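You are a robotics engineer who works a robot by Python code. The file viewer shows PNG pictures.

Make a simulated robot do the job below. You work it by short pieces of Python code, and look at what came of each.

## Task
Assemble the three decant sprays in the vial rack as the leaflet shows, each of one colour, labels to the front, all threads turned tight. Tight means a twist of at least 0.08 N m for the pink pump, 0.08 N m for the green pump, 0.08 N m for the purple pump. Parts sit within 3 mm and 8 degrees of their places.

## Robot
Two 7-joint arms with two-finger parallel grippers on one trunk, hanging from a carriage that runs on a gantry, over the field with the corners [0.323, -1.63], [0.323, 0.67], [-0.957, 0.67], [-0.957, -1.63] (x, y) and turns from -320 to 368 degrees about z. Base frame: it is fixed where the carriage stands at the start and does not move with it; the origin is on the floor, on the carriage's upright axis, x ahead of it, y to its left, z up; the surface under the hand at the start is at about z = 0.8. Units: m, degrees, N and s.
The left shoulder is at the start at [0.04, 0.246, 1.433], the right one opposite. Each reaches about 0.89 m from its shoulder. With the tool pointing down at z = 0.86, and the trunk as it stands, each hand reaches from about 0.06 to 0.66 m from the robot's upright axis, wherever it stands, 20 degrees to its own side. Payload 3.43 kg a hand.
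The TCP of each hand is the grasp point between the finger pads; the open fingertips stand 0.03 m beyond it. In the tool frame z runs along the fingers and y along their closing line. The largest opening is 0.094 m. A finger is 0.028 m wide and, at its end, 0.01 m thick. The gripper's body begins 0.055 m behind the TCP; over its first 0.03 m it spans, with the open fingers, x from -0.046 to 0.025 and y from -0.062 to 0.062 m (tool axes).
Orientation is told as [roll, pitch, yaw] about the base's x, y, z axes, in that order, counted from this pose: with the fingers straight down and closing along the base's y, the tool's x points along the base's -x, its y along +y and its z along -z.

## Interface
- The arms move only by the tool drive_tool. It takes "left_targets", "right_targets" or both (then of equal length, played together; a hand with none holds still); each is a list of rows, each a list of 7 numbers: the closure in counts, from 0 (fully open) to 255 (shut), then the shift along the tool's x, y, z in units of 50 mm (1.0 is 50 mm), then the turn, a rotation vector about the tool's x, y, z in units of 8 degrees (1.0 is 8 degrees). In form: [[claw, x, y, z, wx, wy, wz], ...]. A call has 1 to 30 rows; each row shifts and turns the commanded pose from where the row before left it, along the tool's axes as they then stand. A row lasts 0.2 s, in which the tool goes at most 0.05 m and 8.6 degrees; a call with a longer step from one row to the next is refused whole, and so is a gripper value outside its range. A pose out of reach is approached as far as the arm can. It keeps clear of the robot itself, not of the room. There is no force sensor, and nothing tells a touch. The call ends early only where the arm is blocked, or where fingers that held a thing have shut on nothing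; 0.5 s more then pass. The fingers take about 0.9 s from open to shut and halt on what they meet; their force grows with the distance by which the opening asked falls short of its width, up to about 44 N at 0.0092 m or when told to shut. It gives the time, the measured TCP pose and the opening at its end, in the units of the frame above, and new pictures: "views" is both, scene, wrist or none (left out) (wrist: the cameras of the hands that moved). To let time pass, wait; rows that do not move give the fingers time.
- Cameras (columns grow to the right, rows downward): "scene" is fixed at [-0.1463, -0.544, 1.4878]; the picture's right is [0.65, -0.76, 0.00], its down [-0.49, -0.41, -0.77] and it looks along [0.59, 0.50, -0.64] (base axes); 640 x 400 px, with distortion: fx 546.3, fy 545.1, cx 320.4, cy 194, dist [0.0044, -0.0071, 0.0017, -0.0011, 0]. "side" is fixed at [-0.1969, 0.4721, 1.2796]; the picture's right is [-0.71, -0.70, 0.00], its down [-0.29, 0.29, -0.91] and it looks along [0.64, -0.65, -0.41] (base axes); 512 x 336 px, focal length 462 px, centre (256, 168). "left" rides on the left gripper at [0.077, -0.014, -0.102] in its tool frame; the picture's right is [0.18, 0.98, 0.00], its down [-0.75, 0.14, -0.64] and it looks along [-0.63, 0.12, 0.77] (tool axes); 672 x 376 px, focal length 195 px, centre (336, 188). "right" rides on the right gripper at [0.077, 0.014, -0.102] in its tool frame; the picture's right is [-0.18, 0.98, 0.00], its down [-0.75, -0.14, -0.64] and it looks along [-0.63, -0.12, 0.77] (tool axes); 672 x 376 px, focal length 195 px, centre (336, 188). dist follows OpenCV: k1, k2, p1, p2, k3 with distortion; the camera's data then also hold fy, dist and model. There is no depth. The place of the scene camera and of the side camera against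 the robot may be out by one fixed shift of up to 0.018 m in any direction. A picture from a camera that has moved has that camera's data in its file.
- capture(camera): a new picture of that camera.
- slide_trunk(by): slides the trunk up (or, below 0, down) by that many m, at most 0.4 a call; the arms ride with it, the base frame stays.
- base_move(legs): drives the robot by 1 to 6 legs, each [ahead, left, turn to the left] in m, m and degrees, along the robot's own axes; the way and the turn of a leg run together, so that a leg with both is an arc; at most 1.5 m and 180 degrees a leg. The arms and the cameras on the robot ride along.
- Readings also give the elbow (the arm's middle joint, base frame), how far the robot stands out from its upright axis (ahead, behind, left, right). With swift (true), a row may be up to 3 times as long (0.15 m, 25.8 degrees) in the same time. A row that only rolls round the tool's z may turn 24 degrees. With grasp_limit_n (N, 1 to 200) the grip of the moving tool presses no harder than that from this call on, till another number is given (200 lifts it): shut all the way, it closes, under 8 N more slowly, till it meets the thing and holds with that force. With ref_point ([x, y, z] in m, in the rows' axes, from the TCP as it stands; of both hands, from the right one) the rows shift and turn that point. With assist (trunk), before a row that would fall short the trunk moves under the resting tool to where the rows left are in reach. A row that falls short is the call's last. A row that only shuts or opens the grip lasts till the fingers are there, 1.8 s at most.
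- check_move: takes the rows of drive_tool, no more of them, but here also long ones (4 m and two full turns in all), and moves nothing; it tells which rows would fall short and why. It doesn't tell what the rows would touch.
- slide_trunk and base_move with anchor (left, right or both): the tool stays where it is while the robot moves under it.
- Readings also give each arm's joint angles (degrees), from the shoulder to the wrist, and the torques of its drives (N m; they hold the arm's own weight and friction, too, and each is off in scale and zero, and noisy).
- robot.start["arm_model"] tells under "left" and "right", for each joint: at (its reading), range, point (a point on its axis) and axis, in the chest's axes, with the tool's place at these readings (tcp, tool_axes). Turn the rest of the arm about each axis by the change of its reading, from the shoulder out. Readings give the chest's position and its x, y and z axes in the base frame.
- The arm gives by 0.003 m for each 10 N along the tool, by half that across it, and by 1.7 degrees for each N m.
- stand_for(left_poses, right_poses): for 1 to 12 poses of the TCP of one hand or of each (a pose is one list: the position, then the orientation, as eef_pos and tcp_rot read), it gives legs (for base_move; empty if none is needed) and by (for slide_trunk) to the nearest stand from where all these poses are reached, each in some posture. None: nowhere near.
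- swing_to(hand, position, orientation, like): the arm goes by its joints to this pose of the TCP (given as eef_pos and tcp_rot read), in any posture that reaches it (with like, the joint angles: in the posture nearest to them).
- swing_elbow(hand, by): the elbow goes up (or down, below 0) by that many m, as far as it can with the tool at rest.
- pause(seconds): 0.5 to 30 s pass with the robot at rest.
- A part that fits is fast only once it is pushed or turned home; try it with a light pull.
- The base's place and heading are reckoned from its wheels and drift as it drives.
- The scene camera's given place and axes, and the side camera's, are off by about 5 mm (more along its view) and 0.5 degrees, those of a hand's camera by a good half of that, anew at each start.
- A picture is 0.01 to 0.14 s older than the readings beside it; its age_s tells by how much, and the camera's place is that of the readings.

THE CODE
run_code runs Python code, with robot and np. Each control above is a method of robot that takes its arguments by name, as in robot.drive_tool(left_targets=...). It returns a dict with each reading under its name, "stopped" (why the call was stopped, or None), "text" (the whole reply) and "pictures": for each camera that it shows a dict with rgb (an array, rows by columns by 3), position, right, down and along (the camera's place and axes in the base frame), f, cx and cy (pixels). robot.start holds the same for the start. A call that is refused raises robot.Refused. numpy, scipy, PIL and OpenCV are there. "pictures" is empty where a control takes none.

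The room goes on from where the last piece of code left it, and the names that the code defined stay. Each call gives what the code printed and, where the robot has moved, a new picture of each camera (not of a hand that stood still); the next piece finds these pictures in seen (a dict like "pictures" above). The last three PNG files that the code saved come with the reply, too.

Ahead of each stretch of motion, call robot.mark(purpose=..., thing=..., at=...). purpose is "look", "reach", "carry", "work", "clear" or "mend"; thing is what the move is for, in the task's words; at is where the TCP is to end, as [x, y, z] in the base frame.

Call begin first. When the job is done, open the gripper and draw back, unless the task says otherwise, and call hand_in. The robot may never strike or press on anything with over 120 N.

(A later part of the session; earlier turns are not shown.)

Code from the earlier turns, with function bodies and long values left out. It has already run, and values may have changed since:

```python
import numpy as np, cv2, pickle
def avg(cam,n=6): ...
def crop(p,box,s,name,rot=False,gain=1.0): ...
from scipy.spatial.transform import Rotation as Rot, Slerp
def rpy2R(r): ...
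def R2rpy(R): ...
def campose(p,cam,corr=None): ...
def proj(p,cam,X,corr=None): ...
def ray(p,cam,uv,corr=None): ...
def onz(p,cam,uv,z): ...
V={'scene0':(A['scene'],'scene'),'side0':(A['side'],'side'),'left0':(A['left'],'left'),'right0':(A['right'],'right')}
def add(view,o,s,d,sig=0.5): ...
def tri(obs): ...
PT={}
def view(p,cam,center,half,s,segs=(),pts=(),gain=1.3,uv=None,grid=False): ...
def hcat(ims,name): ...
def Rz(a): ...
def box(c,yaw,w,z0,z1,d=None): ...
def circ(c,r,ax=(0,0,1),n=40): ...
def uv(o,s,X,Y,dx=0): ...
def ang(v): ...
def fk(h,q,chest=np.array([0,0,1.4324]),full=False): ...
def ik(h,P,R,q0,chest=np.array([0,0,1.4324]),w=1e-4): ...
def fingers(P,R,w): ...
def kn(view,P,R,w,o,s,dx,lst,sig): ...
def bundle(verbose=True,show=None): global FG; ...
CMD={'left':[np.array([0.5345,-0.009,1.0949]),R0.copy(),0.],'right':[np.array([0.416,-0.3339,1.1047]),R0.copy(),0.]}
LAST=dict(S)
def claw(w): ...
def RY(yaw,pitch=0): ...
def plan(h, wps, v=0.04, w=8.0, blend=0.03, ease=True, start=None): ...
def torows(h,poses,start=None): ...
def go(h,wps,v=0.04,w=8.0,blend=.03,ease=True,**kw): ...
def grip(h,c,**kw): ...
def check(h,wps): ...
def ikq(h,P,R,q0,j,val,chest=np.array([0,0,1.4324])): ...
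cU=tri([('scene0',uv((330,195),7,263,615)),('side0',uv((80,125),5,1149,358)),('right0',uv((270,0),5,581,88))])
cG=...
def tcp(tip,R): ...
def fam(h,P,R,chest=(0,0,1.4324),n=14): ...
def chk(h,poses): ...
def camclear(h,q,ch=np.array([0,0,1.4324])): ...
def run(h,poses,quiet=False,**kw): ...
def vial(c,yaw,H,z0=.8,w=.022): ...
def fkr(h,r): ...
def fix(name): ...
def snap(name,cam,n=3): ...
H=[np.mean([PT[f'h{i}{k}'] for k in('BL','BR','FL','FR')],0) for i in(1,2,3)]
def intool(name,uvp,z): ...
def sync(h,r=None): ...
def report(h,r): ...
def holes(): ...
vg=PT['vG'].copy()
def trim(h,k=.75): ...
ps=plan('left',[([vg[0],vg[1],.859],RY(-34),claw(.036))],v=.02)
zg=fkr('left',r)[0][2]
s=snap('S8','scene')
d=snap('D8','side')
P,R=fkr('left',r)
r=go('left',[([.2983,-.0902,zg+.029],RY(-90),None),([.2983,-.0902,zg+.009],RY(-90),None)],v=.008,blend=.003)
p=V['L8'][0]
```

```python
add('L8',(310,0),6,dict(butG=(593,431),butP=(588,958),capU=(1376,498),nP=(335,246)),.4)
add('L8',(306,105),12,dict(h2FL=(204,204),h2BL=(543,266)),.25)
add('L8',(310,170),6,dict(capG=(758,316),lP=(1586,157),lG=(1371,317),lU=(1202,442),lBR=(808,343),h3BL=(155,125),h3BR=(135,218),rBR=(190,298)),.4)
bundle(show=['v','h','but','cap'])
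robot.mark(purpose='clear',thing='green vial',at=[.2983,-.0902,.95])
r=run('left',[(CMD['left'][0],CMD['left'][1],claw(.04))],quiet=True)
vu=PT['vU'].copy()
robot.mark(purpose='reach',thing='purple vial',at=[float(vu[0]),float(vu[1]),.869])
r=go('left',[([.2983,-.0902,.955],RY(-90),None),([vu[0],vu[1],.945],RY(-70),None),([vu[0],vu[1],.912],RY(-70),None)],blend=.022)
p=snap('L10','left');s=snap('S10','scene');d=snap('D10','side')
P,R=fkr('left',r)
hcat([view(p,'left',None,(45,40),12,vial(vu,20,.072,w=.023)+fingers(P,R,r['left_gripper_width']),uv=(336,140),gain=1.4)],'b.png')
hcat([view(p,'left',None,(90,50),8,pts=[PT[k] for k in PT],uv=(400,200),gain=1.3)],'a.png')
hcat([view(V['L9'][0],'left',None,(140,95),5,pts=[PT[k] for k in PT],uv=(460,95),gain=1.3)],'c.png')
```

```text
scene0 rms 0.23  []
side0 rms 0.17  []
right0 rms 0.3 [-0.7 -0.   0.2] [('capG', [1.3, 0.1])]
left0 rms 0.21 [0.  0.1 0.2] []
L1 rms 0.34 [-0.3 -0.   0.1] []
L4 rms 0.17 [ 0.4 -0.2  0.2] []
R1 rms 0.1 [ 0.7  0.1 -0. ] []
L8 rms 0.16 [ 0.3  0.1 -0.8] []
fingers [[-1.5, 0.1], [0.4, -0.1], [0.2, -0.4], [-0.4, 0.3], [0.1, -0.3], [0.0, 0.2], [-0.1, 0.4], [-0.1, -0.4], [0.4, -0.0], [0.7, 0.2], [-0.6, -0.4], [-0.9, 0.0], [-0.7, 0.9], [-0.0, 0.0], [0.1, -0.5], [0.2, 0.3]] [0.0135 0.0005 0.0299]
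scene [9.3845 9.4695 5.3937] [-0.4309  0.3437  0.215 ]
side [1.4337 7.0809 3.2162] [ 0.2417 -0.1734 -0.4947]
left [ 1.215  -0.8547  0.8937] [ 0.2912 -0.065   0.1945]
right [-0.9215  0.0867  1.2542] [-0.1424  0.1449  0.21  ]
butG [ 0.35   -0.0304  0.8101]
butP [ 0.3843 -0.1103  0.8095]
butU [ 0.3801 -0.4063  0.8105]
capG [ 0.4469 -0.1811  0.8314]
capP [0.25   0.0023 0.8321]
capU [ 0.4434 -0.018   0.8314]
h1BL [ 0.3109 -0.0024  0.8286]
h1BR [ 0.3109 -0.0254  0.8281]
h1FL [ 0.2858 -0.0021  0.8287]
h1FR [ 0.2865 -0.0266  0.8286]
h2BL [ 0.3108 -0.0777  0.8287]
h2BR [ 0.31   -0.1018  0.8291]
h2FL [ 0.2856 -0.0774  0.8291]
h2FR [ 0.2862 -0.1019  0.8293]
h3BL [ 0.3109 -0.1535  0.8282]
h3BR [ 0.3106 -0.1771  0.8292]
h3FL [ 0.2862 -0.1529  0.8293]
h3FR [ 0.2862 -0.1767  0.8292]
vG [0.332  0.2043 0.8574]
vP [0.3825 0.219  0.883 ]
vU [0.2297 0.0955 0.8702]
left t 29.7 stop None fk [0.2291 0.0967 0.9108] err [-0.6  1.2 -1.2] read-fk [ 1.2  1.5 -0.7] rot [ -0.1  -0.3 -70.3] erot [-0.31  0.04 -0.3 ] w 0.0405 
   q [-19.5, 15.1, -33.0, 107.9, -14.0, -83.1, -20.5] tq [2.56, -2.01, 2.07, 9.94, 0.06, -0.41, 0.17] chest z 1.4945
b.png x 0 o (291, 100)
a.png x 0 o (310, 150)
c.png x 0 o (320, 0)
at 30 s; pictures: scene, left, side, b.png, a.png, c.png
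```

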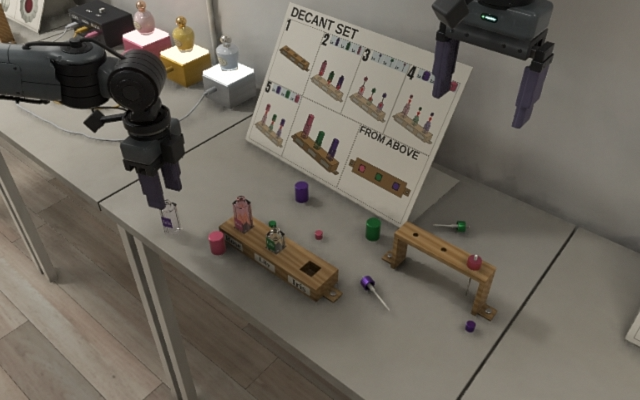

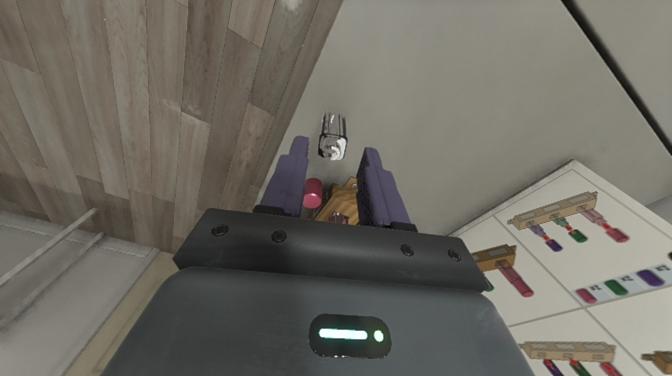

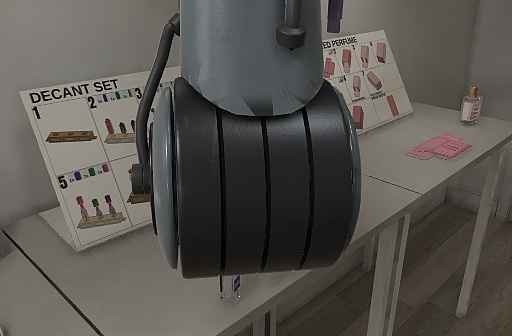

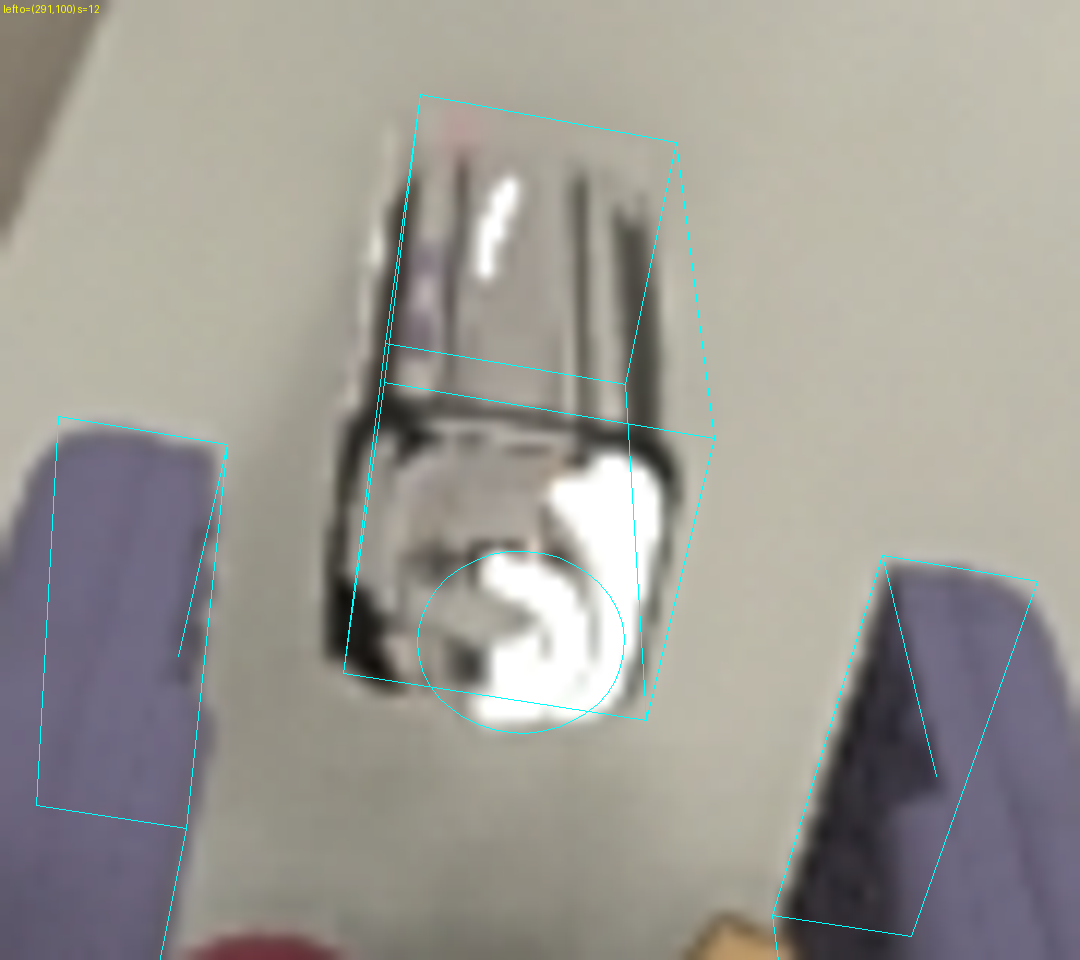

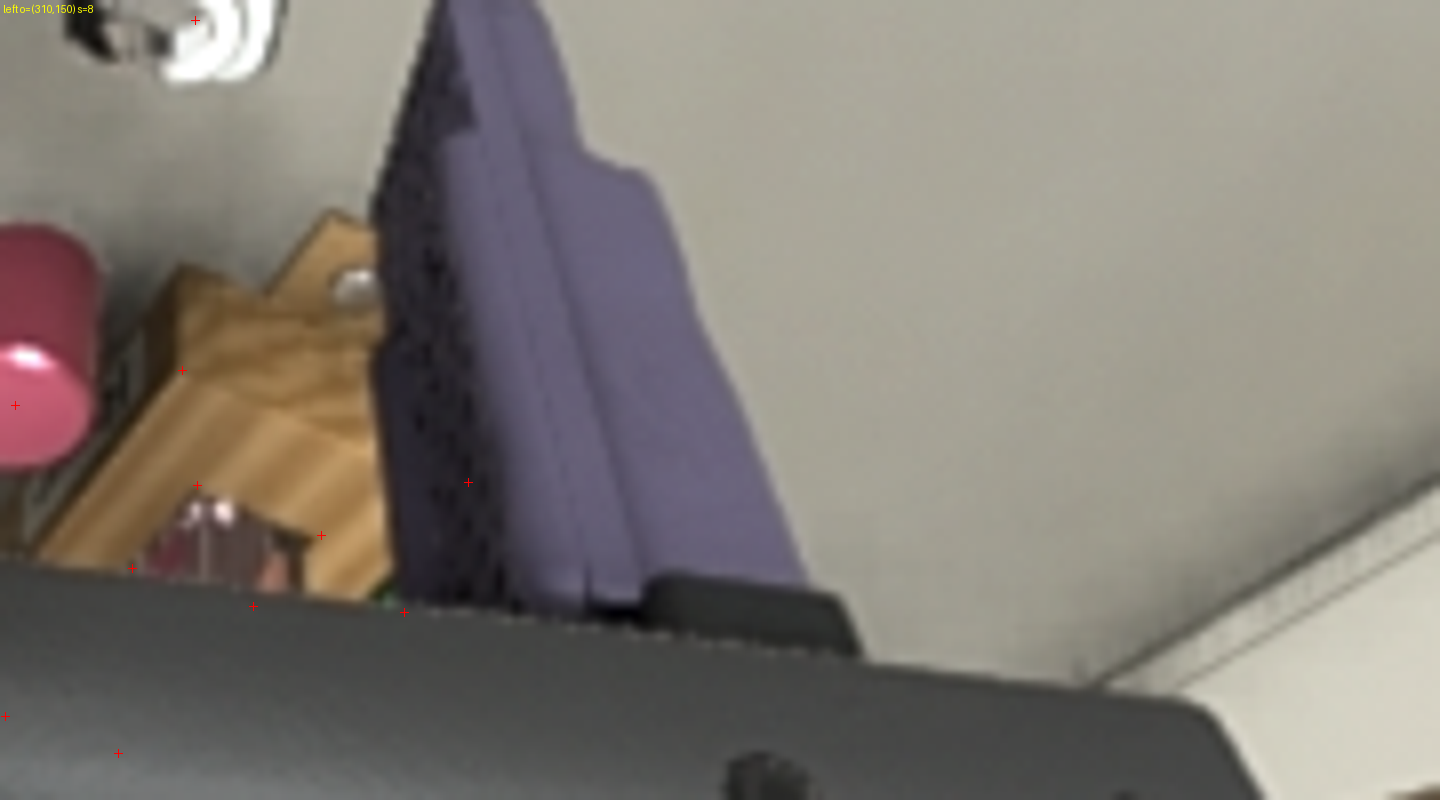

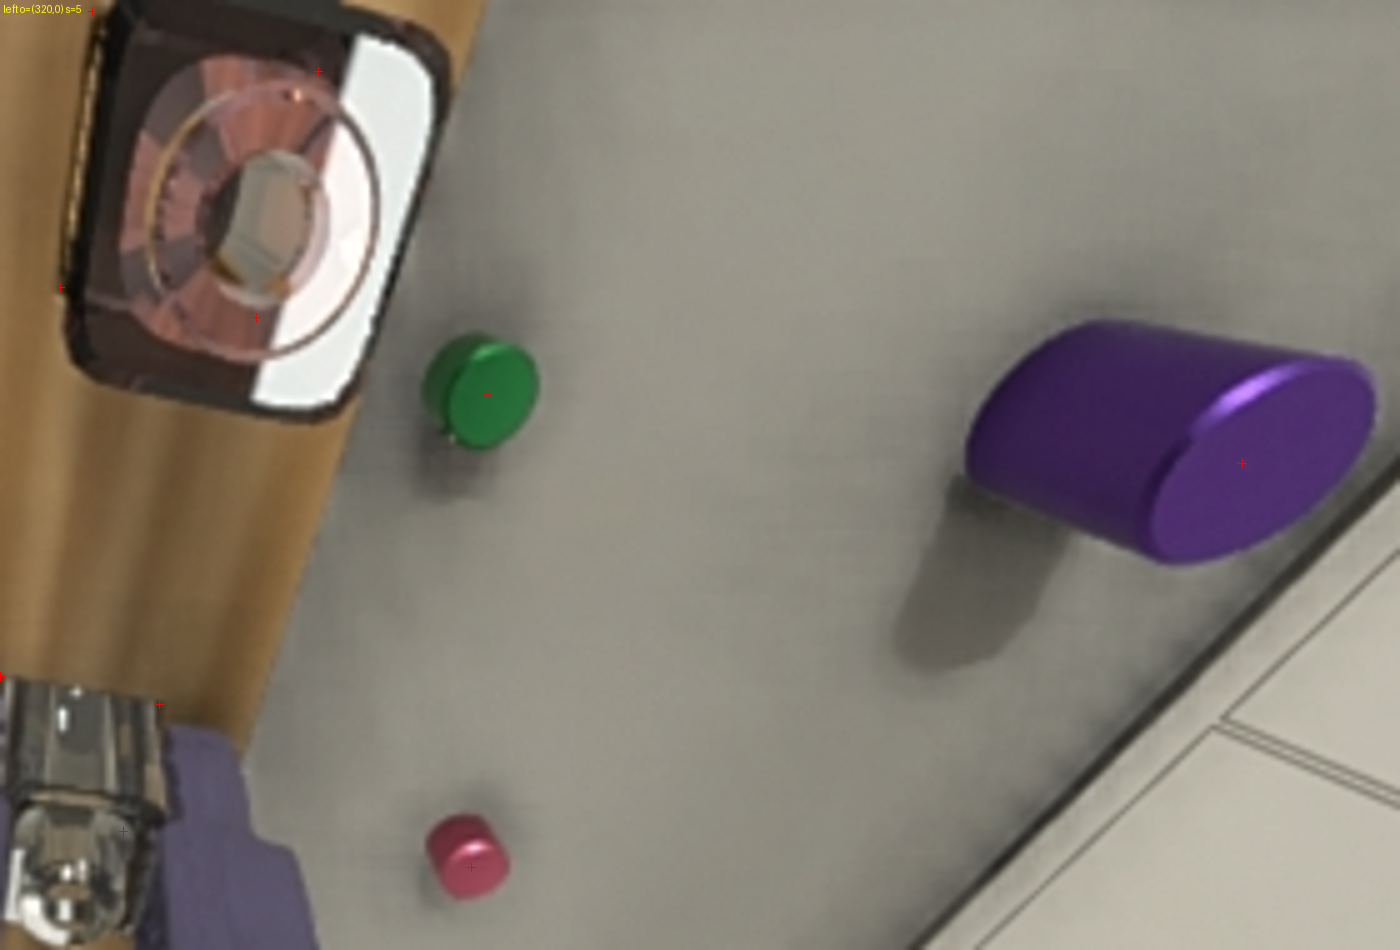

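```python
vu=np.array([.2284,.095,.872])
add('L9',(320,0),5,dict(nP=(262,230),butG=(491,396),butP=(473,868),capU=(1252,470)),.4)
base=[([vu[0],vu[1],.869],RY(-70),None),([vu[0],vu[1],.92],None,None)]
check('left',base+[([.245,-.10,.93],RY(-85),None),([.2985,-.165,.925],RY(-90),None),([.2985,-.165,.905],None,None),([.2985,-.165,.878],None,None)])
sync('right')
R=RY(69,40)
check('right',[(tcp(cU+[0,0,.06],R),R,160),(tcp(cU,R),R,None),(tcp(cU+[0,0,.1],R),R,None),(tcp([.3,-.3,.96],RY(77,-5)),RY(77,-5),None),(tcp([.299,-.3,.96],RY(90,-50)),RY(90,-50),None),(tcp([.299,-.167,.96],RY(90,-50)),RY(90,-50),None),(tcp([.299,-.167,.88],RY(90,-50)),RY(90,-50),None)])
print(LAST['text'])
```

```text
left hand would fall short: row 6 (row 6: the arm would meet the robot's body; short by 0.027 m and 0.0 degrees; the last pose is in reach with the trunk moved by -0.05 m; with assist the robot looks for a place from which the rows are in reach)
every row is in reach
time: 29.7
left_eef_pos: [0.2303, 0.0982, 0.9101]
left_tcp_rot: [-0.2, -0.1, -70.3]
left_gripper_width: 0.0405
left_joint angles: [-19.5, 15.1, -33.0, 107.9, -14.0, -83.1, -20.5]
left_joint torques: [2.56, -2.01, 2.07, 9.94, 0.06, -0.41, 0.17]
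left_elbow: [-0.0462, 0.3193, 1.1705]
right_eef_pos: [0.4164, -0.3336, 1.1644]
right_tcp_rot: [0.0, 0.0, 0.0]
right_gripper_width: 0.0943
right_joint angles: [82.0, 63.2, -91.2, 112.6, -83.6, -6.5, 139.1]
right_joint torques: [13.37, 0.57, 9.14, 1.23, 0.01, 0.14, 0.03]
right_elbow: [0.2195, -0.5367, 1.4662]
left joints allow a turn about the tool's z of: [290.0, -200.0]
trunk travel left (down, up): [-0.726, 0.055]
robot x, y, heading: [-0.0024, -0.0024, 0.3]
stands out: [0.483, 0.12, 0.391, 0.605]
chest position: [-0.0006, 0.0006, 1.4945]
chest axes: [[1.0, 0.0, -0.0001], [0.0, 1.0, 0.0001], [0.0001, -0.0001, 1.0]]
at 30 s; pictures: scene, side
```

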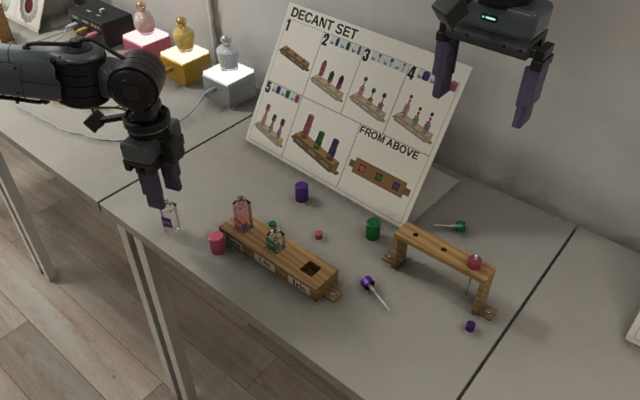

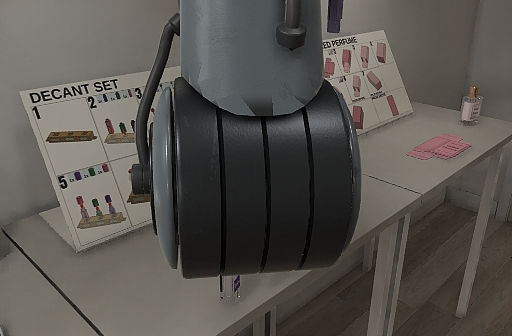

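```python
for dz in(.01,.02,.03,.042):
    print(dz,end=' ')
    check('left',[([a[0],a[1],a[2]+dz],b,c) for a,b,c in base+[([.245,-.10,.925],RY(-85),None),([.2985,-.165,.92],RY(-90),None),([.2985,-.165,.905],None,None),([.2985,-.165,.89],None,None),([.2985,-.165,.878],None,None),([.2985,-.172,.872],None,None)]])
check('left',base+[([.245,-.10,.925],RY(-85),None),([.2985,-.165,.92],RY(-90),None)]+[([.2985,-.165,z],None,None) for z in np.arange(.915,.87,-.005)])
```

```text
0.01 left hand would fall short: row 6, 7, 8 (row 6: the arm would meet the robot's body; short by 0.006 m and 0.0 degrees; the last pose is in reach with the trunk moved by -0.05 m; with assist the robot looks for a place from which the rows are in reach)
0.02 left hand would fall short: row 7, 8 (row 7: the arm would meet the robot's body; short by 0.006 m and 0.0 degrees; the last pose is in reach with the trunk moved by -0.05 m; with assist the robot looks for a place from which the rows are in reach)
0.03 left hand would fall short: row 8 (row 8: the arm would meet the robot's body; short by 0.007 m and 0.0 degrees; the last pose is in reach with the trunk moved by -0.05 m; with assist the robot looks for a place from which the rows are in reach)
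0.042 every row is in reach
left hand would fall short: row 8, 9, 10, 11, 12, 13, 14 (row 8: the arm would meet the robot's body; short by 0.004 m and 0.0 degrees; the last pose is in reach with the trunk moved by -0.05 m; with assist the robot looks for a place from which the rows are in reach)
at 30 s; pictures: scene, side
```

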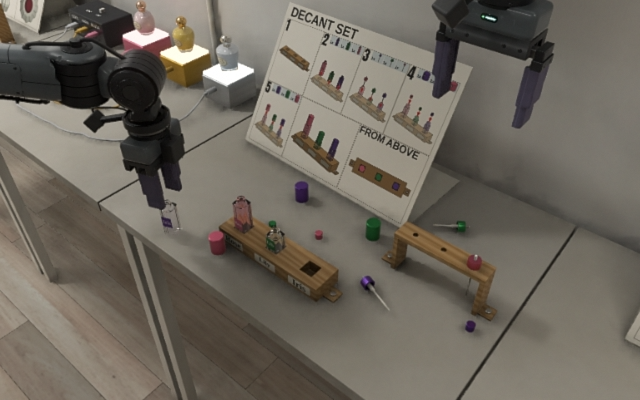

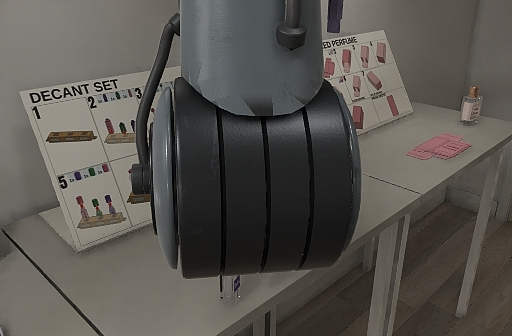

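```python
bundle(show=['n','tip','stem','s1'])
cU=tri([('scene0',uv((330,195),7,263,615)),('side0',uv((80,125),5,1149,358)),('right0',uv((270,0),5,581,88)),('R1',uv((280,0),6,596,111))])
hU=ang(cU-PT['tipU']);print(cU,hU)
R=RY(hU,40);a=Rz(hU)@[1,0,0]
tipU=np.array([cU[0],cU[1],.811])-.0035*a
robot.mark(purpose='reach',thing='purple pump',at=tcp(tipU,R).tolist())
r=go('right',[(tcp(tipU+[0,0,.10],R),R,claw(.04)),(tcp(tipU+[0,0,.035],R),R,claw(.036))])
p=snap('R2','right');s=snap('S11','scene')
P,R=fkr('right',r)
def pump(c,a,L,r=.01):
    a=np.array(a,float);return [circ(c+.006*a,r,a),circ(c-.006*a,r,a),[c+.014*a,c-L*a]]
sg=pump(cU,a,.0607)+fingers(P,R,r['right_gripper_width'])
hcat([view(p,'right',cU-.02*a,(40,55),9,gain=1.4),view(p,'right',cU-.02*a,(40,55),9,sg,gain=1.4)],'b.png')
hcat([view(s,'scene',cU+[0,0,.02],(50,50),9,sg,gain=1.4)],'a.png')
```

```text
scene0 rms 0.23  []
side0 rms 0.17  []
right0 rms 0.3 [-0.6 -0.   0.2] [('capG', [1.3, 0.1])]
left0 rms 0.21 [0.  0.1 0.2] []
L1 rms 0.33 [-0.3 -0.   0.1] []
L4 rms 0.16 [ 0.5 -0.3  0.4] []
R1 rms 0.11 [ 0.7  0.1 -0. ] []
L8 rms 0.19 [ 0.5  0.2 -0.6] []
L9 rms 0.21 [-0.3 -0.  -0.4] []
fingers [[-1.5, 0.1], [0.3, -0.1], [0.2, -0.4], [-0.4, 0.4], [0.1, -0.3], [0.0, 0.2], [-0.1, 0.4], [-0.1, -0.4], [0.4, -0.0], [0.7, 0.2], [-0.5, -0.4], [-0.8, 0.1], [-0.7, 0.9], [-0.0, 0.1], [0.1, -0.5], [0.2, 0.3]] [0.0135 0.0004 0.0299]
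scene [9.7395 9.8592 5.9064] [-0.3956  0.3251  0.2061]
side [1.6256 7.1335 3.6332] [ 0.2568 -0.19   -0.4667]
left [ 1.1989 -0.92    0.9486] [ 0.2747 -0.0592  0.1836]
right [-1.0185  0.0354  1.2728] [-0.1629  0.1781  0.2241]
nP [ 0.3012 -0.0155  0.8731]
s1 [ 0.4235 -0.2745  0.8799]
stemG [ 0.5681 -0.3035  0.8094]
stemP [ 0.4233 -0.3739  0.8998]
tipG [ 0.5307 -0.2523  0.8113]
tipU [ 0.3247 -0.2995  0.809 ]
[ 0.3467 -0.2423  0.8112] 68.94067022381408
right t 32.7 stop None fk [ 0.3537 -0.228   0.8667] err [ 1.3 -0.4 -2.3] read-fk [-0.3 -1.9 -0.7] rot [ 0.5 40.  69.1] erot [ 0.11  0.36 -0.12] w 0.0358 
   q [60.2, -3.9, -141.5, 50.5, -74.6, 2.6, 89.3] tq [15.63, -2.17, 3.54, -0.4, -1.43, 0.04, 0.03] chest z 1.4924
b.png x 0 o (299, 88)
b.png x 720 o (299, 88)
a.png x 0 o (318, 224)
at 33 s; pictures: scene, right, side, b.png, a.png
```

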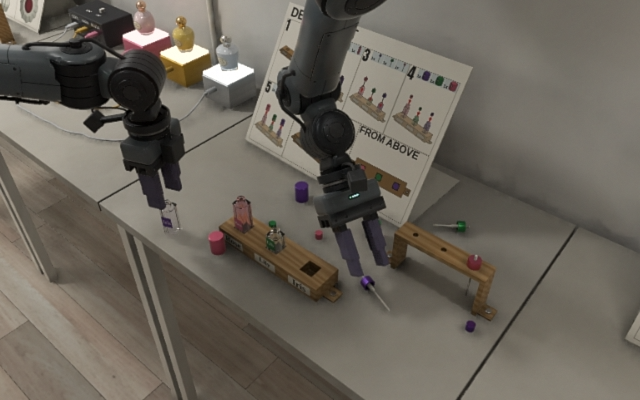

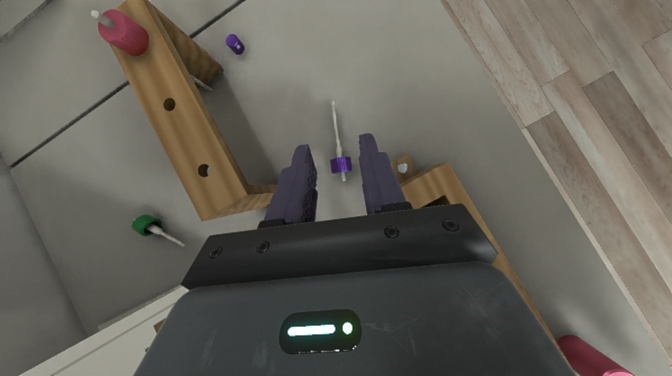

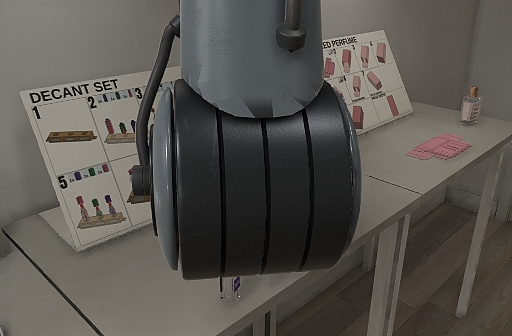

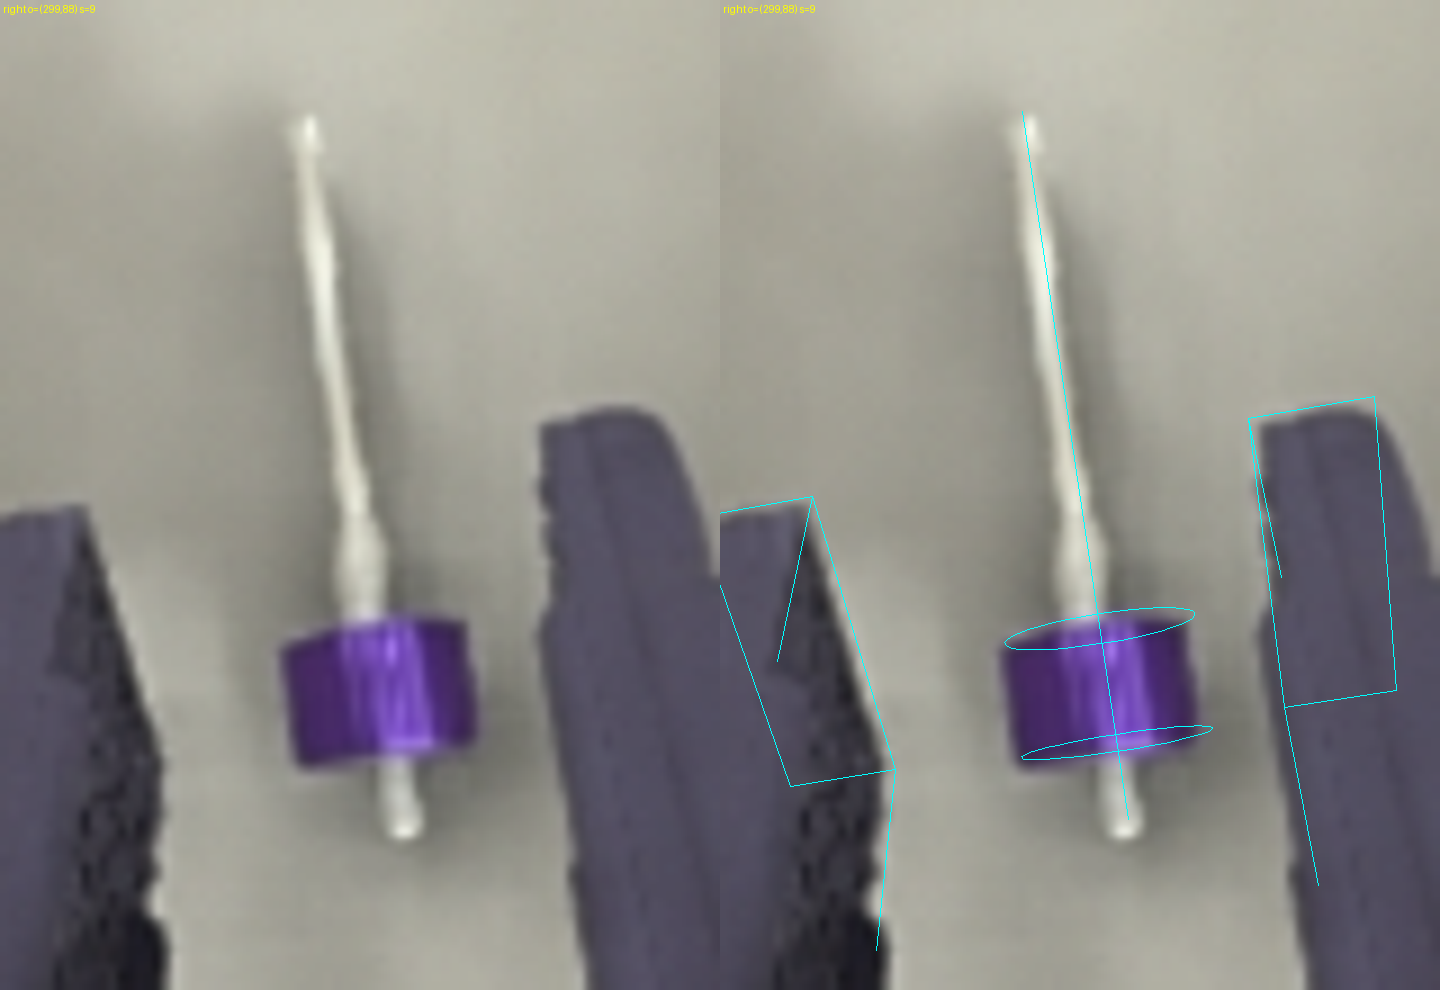

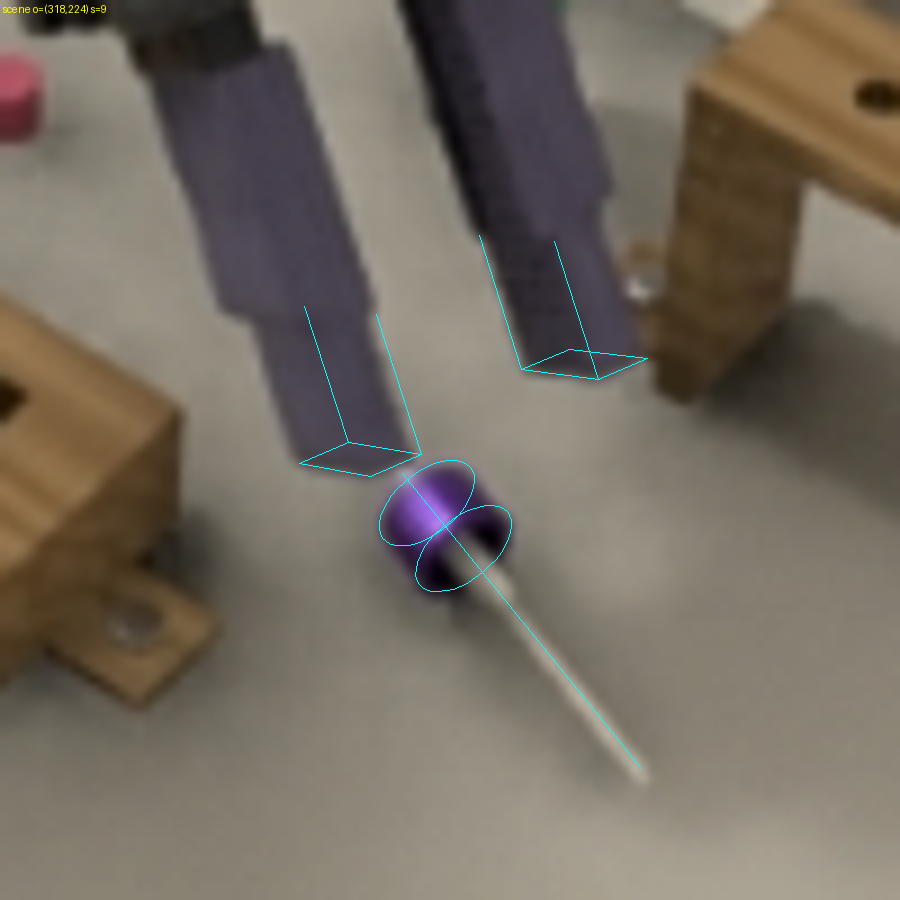

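```python
hcat([view(p,'right',None,(85,62),8,pts=[PT[k] for k in PT],uv=(170,62),gain=1.3)],'a.png')
hcat([view(p,'right',None,(55,50),8,pts=[PT[k] for k in PT],uv=(175,205),gain=1.3),view(p,'right',None,(35,50),8,pts=[PT[k] for k in PT],uv=(425,195),gain=1.3)],'b.png')
hcat([view(s,'scene',cG,(25,14),20,gain=1.5)],'c.png')
```

```text
a.png x 0 o (85, 0)
b.png x 0 o (120, 155)
b.png x 880 o (390, 145)
c.png x 0 o (436, 213)
at 33 s; pictures: a.png, b.png, c.png
```

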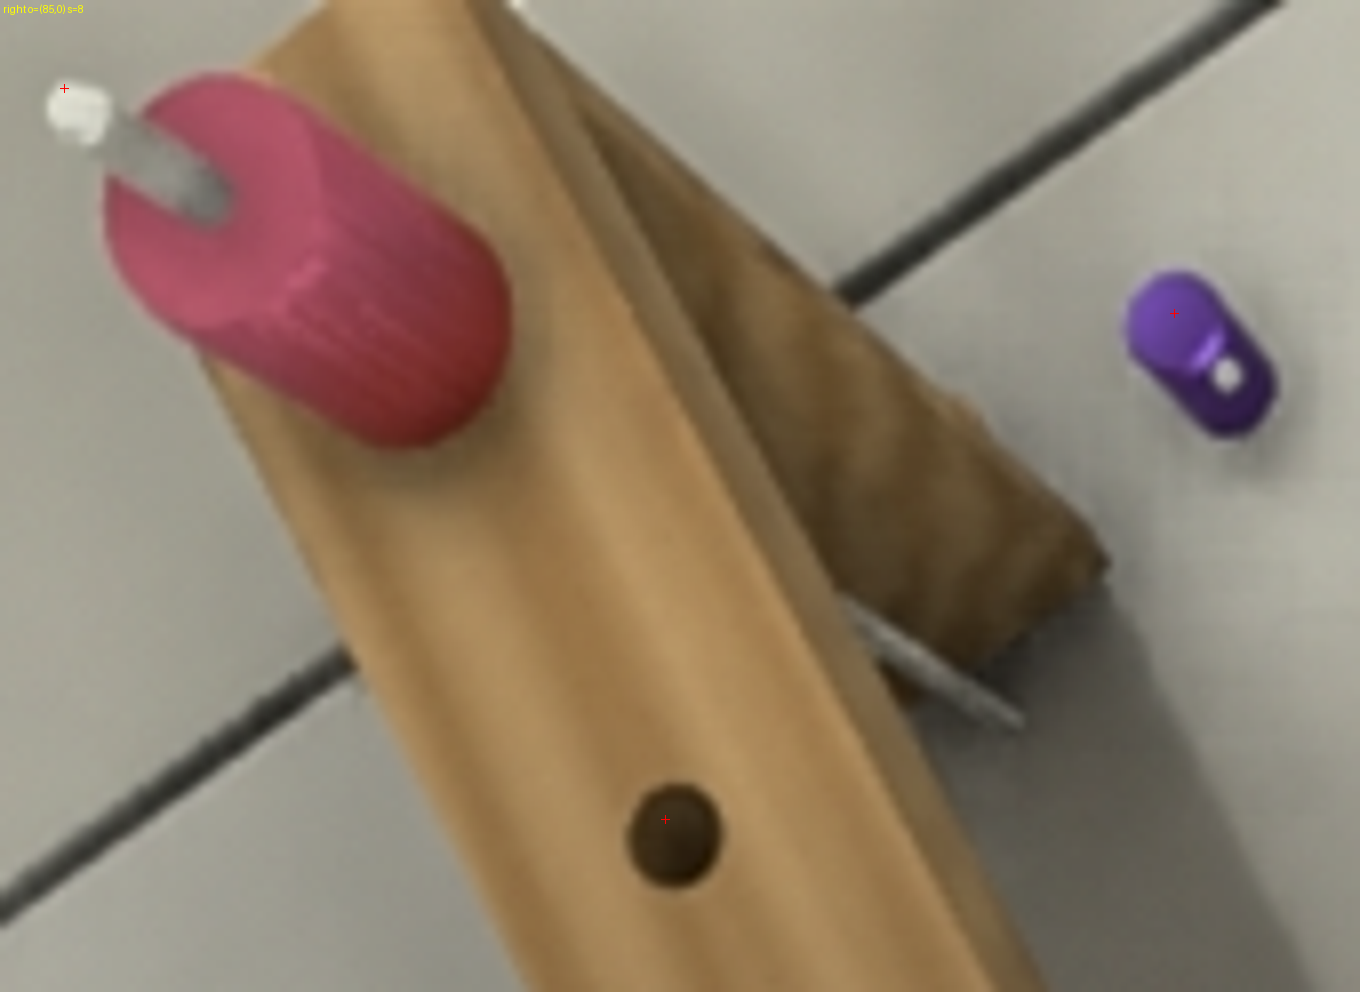

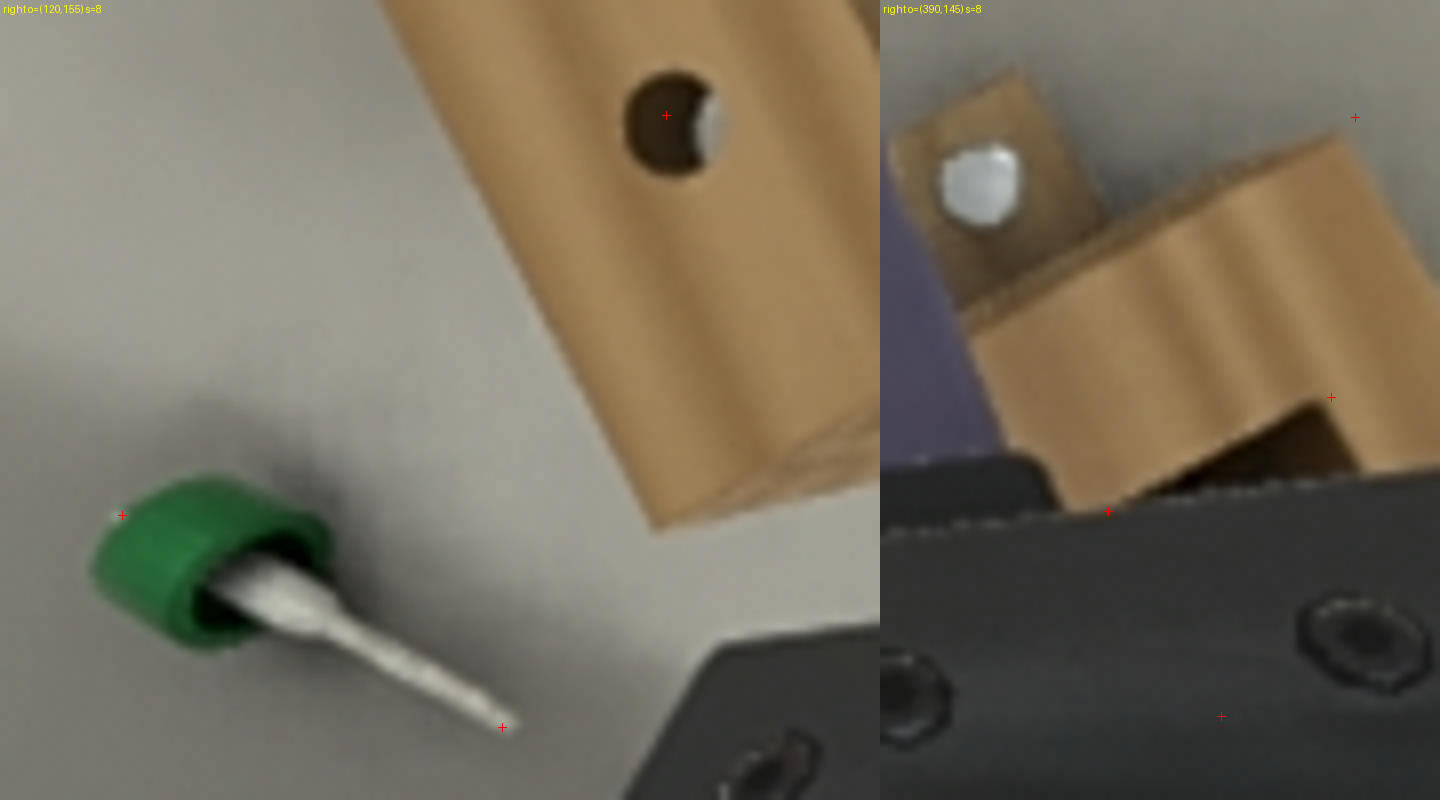

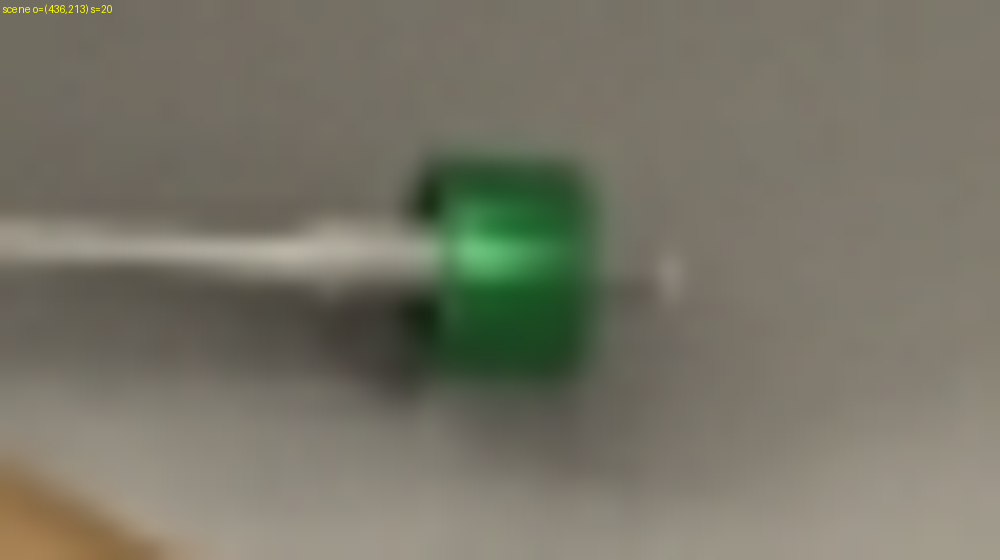

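```python
add('R2',(85,0),8,dict(stemP=(80,112),butU=(1174,321),s2=(675,835),tipP=(1022,722)),.3)
add('R2',(120,155),8,dict(s1=(675,124),tipG=(515,727)),.3)
add('R2',(390-110,145),8,dict(h3FR=(1320,397),rFR=(1340,135)),.4)
add('R2',(299,88),9,dict(tipU=(305,116),cU=(378,692)),.4)
add('scene0',(330,195),7,dict(cU=(263,615),tipP=(952,707)));add('side0',(80,125),5,dict(cU=(1149,358)));add('right0',(270,0),5,dict(cU=(581,88)));add('R1',(280,0),6,dict(cU=(596,111)))
bundle(show=['tip','stem','s1','cU','butU','h3'])
cU=PT['cU'];hU=ang(cU-PT['tipU']);print(hU,onz(p,'right',uv((299,88),9,378,692),.8105))
trim('right')
R=RY(hU,40);a=Rz(hU)@[1,0,0]
tipU=np.array([cU[0],cU[1],.8107])-.004*a
ps=plan('right',[(tcp(tipU,R),R,claw(.032))],v=.015);chk('right',ps)
print(tcp(tipU,R)+R@[-.0135,0,.03])
```

```text
scene0 rms 0.23  []
side0 rms 0.21  []
right0 rms 0.32 [-0.6 -0.   0.1] [('capG', [1.3, 0.1])]
left0 rms 0.27 [0.1 0.1 0.1] []
L1 rms 0.33 [-0.3 -0.   0.1] []
L4 rms 0.16 [ 0.5 -0.2  0.3] []
R1 rms 0.13 [ 0.7  0.2 -0.1] []
L8 rms 0.19 [ 0.5  0.2 -0.7] []
L9 rms 0.21 [-0.3  0.  -0.4] []
R2 rms 0.12 [-0.3 -0.1  0.3] []
fingers [[-1.6, 0.1], [0.2, -0.1], [0.3, -0.4], [-0.3, 0.5], [0.2, -0.2], [0.1, 0.2], [-0.2, 0.5], [-0.3, -0.4], [0.3, -0.0], [0.6, 0.2], [-0.6, -0.3], [-0.7, -0.1], [-0.5, 0.8], [-0.1, 0.0], [0.0, -0.5], [0.2, 0.3]] [0.0135 0.0005 0.0301]
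scene [10.2043 10.0895  6.1915] [-0.3926  0.3009  0.1972]
side [2.261 7.776 4.116] [ 0.2773 -0.24   -0.4429]
left [ 1.1094 -1.1369  1.1859] [ 0.2594 -0.0108  0.1668]
right [-0.9055 -0.2918  0.8575] [-0.2507  0.1501  0.2011]
butU [ 0.3806 -0.4063  0.8104]
cU [ 0.3473 -0.2425  0.8107]
h3BL [ 0.3113 -0.1534  0.8281]
h3BR [ 0.311  -0.177   0.8289]
h3FL [ 0.2867 -0.1528  0.829 ]
h3FR [ 0.2866 -0.1771  0.8289]
s1 [ 0.4237 -0.2744  0.8793]
stemG [ 0.5685 -0.3035  0.809 ]
stemP [ 0.4236 -0.3739  0.8993]
tipG [ 0.5311 -0.2521  0.81  ]
tipP [ 0.4234 -0.375   0.8096]
tipU [ 0.3245 -0.2997  0.8091]
68.2817192989222 [ 0.3478 -0.2425  0.8105]
4 every row is in reach
[ 0.3496 -0.2366  0.802 ]
at 33 s; pictures: scene, side
```

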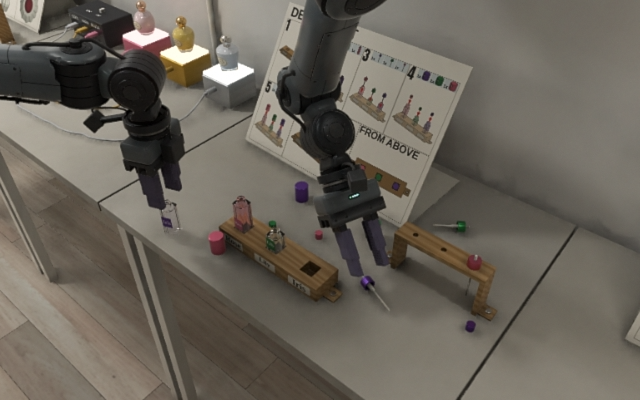

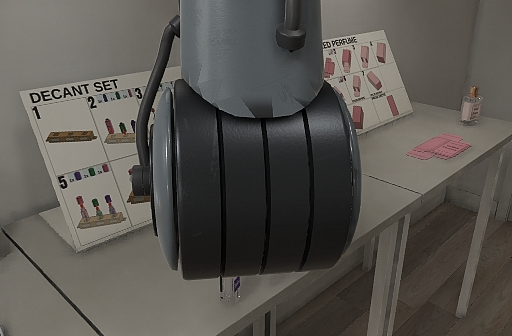

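```python
tipU=np.array([.3475,-.2425,.8103])-.004*a
r=go('right',[(tcp(tipU,R),R,claw(.030))],v=.015)
p=snap('R3','right');s=snap('S12','scene')
P,R=fkr('right',r)
sg=pump(cU,a,.0607)+fingers(P,R,r['right_gripper_width'])
hcat([view(p,'right',cU-.015*a,(40,50),9,sg,gain=1.4),view(s,'scene',cU+[0,0,.01],(35,40),11,sg,gain=1.4)],'b.png')
```

```text
right t 34.0 stop None fk [ 0.3538 -0.2297  0.8326] err [ 0.7 -1.4 -0.7] read-fk [-1.7  0.4  0.3] rot [-0.2 40.1 68. ] erot [-0.18 -0.12 -0.1 ] w 0.03 
   q [50.9, -7.9, -140.5, 31.6, -74.3, 1.9, 80.4] tq [14.26, -3.94, 2.11, -1.35, -1.38, 0.11, -0.03] chest z 1.4929
b.png x 0 o (296, 92)
b.png x 720 o (333, 238)
at 34 s; pictures: scene, right, side, b.png
```

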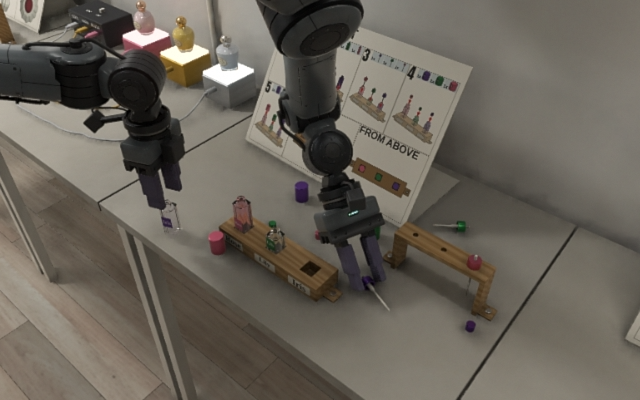

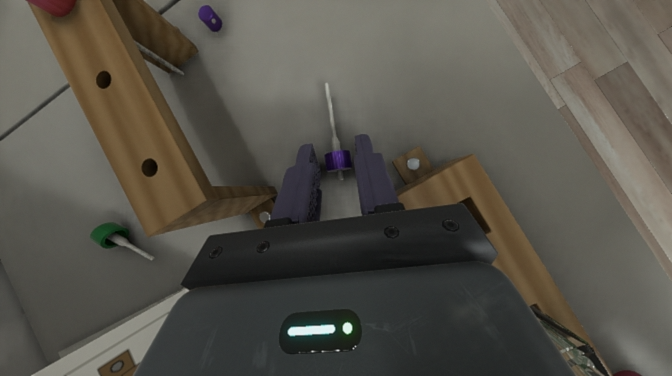

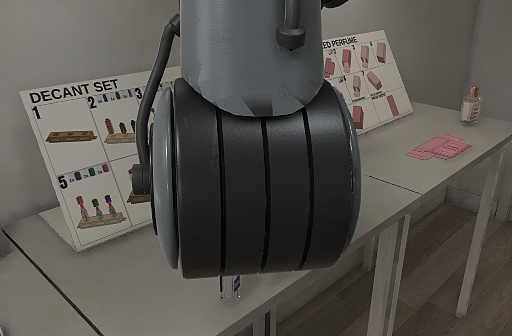

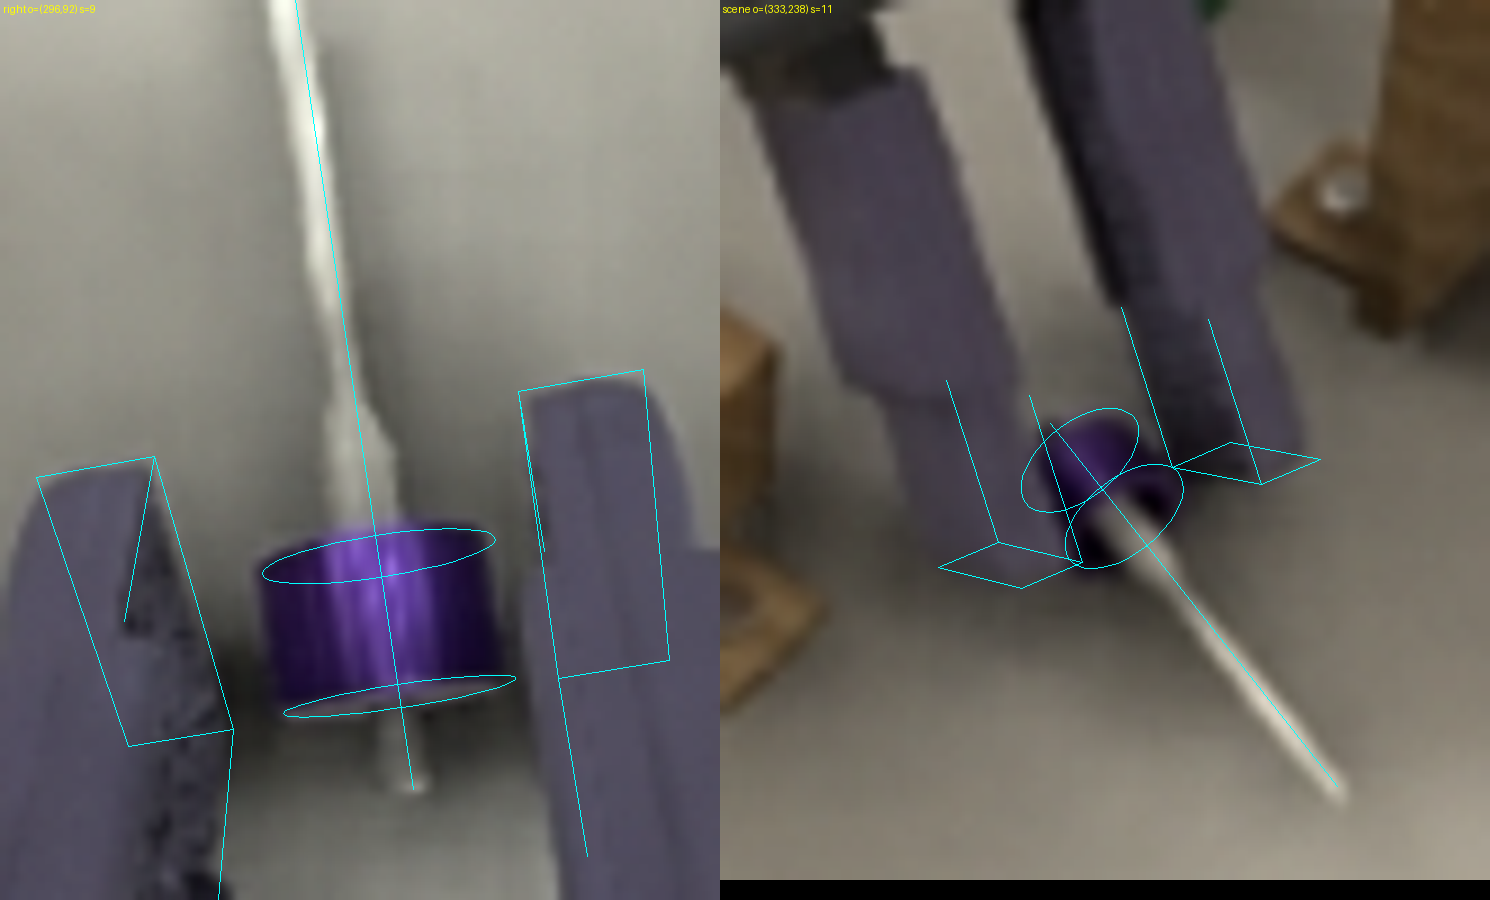

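```python
r=grip('right',255,grasp_limit_n=15)
assert .018<r['right_gripper_width']<.023
p=snap('R4','right');s=snap('S13','scene')
hcat([view(p,'right',cU-.02*a,(40,55),9,sg[:3],gain=1.4),view(s,'scene',cU+[0,0,.01],(35,40),11,sg[:3],gain=1.4)],'b.png')
R1=RY(hU,40);R2=RY(69,-50)
psU=plan('right',[(tcp(tipU+[0,-.005,.06],R1),R1,None),(tcp([.32,-.29,.96],RY(69,-5)),RY(69,-5),None),(tcp([.28,-.30,1.0],R2),R2,None)]);chk('right',psU)
```

```text
right t 35.3 stop None fk [ 0.3538 -0.2284  0.8326] err [ 0.6 -0.1 -0.7] read-fk [-1.8 -0.7  0.2] rot [-0.2 40.1 68.1] erot [-0.11 -0.12 -0.02] w 0.02 
   q [50.9, -8.0, -140.5, 31.6, -74.3, 1.9, 80.4] tq [14.77, -3.75, 2.21, -1.42, -1.43, 0.03, 0.01] chest z 1.4929
b.png x 0 o (295, 79)
b.png x 720 o (333, 238)
14 every row is in reach
at 35 s; pictures: scene, right, side, b.png
```

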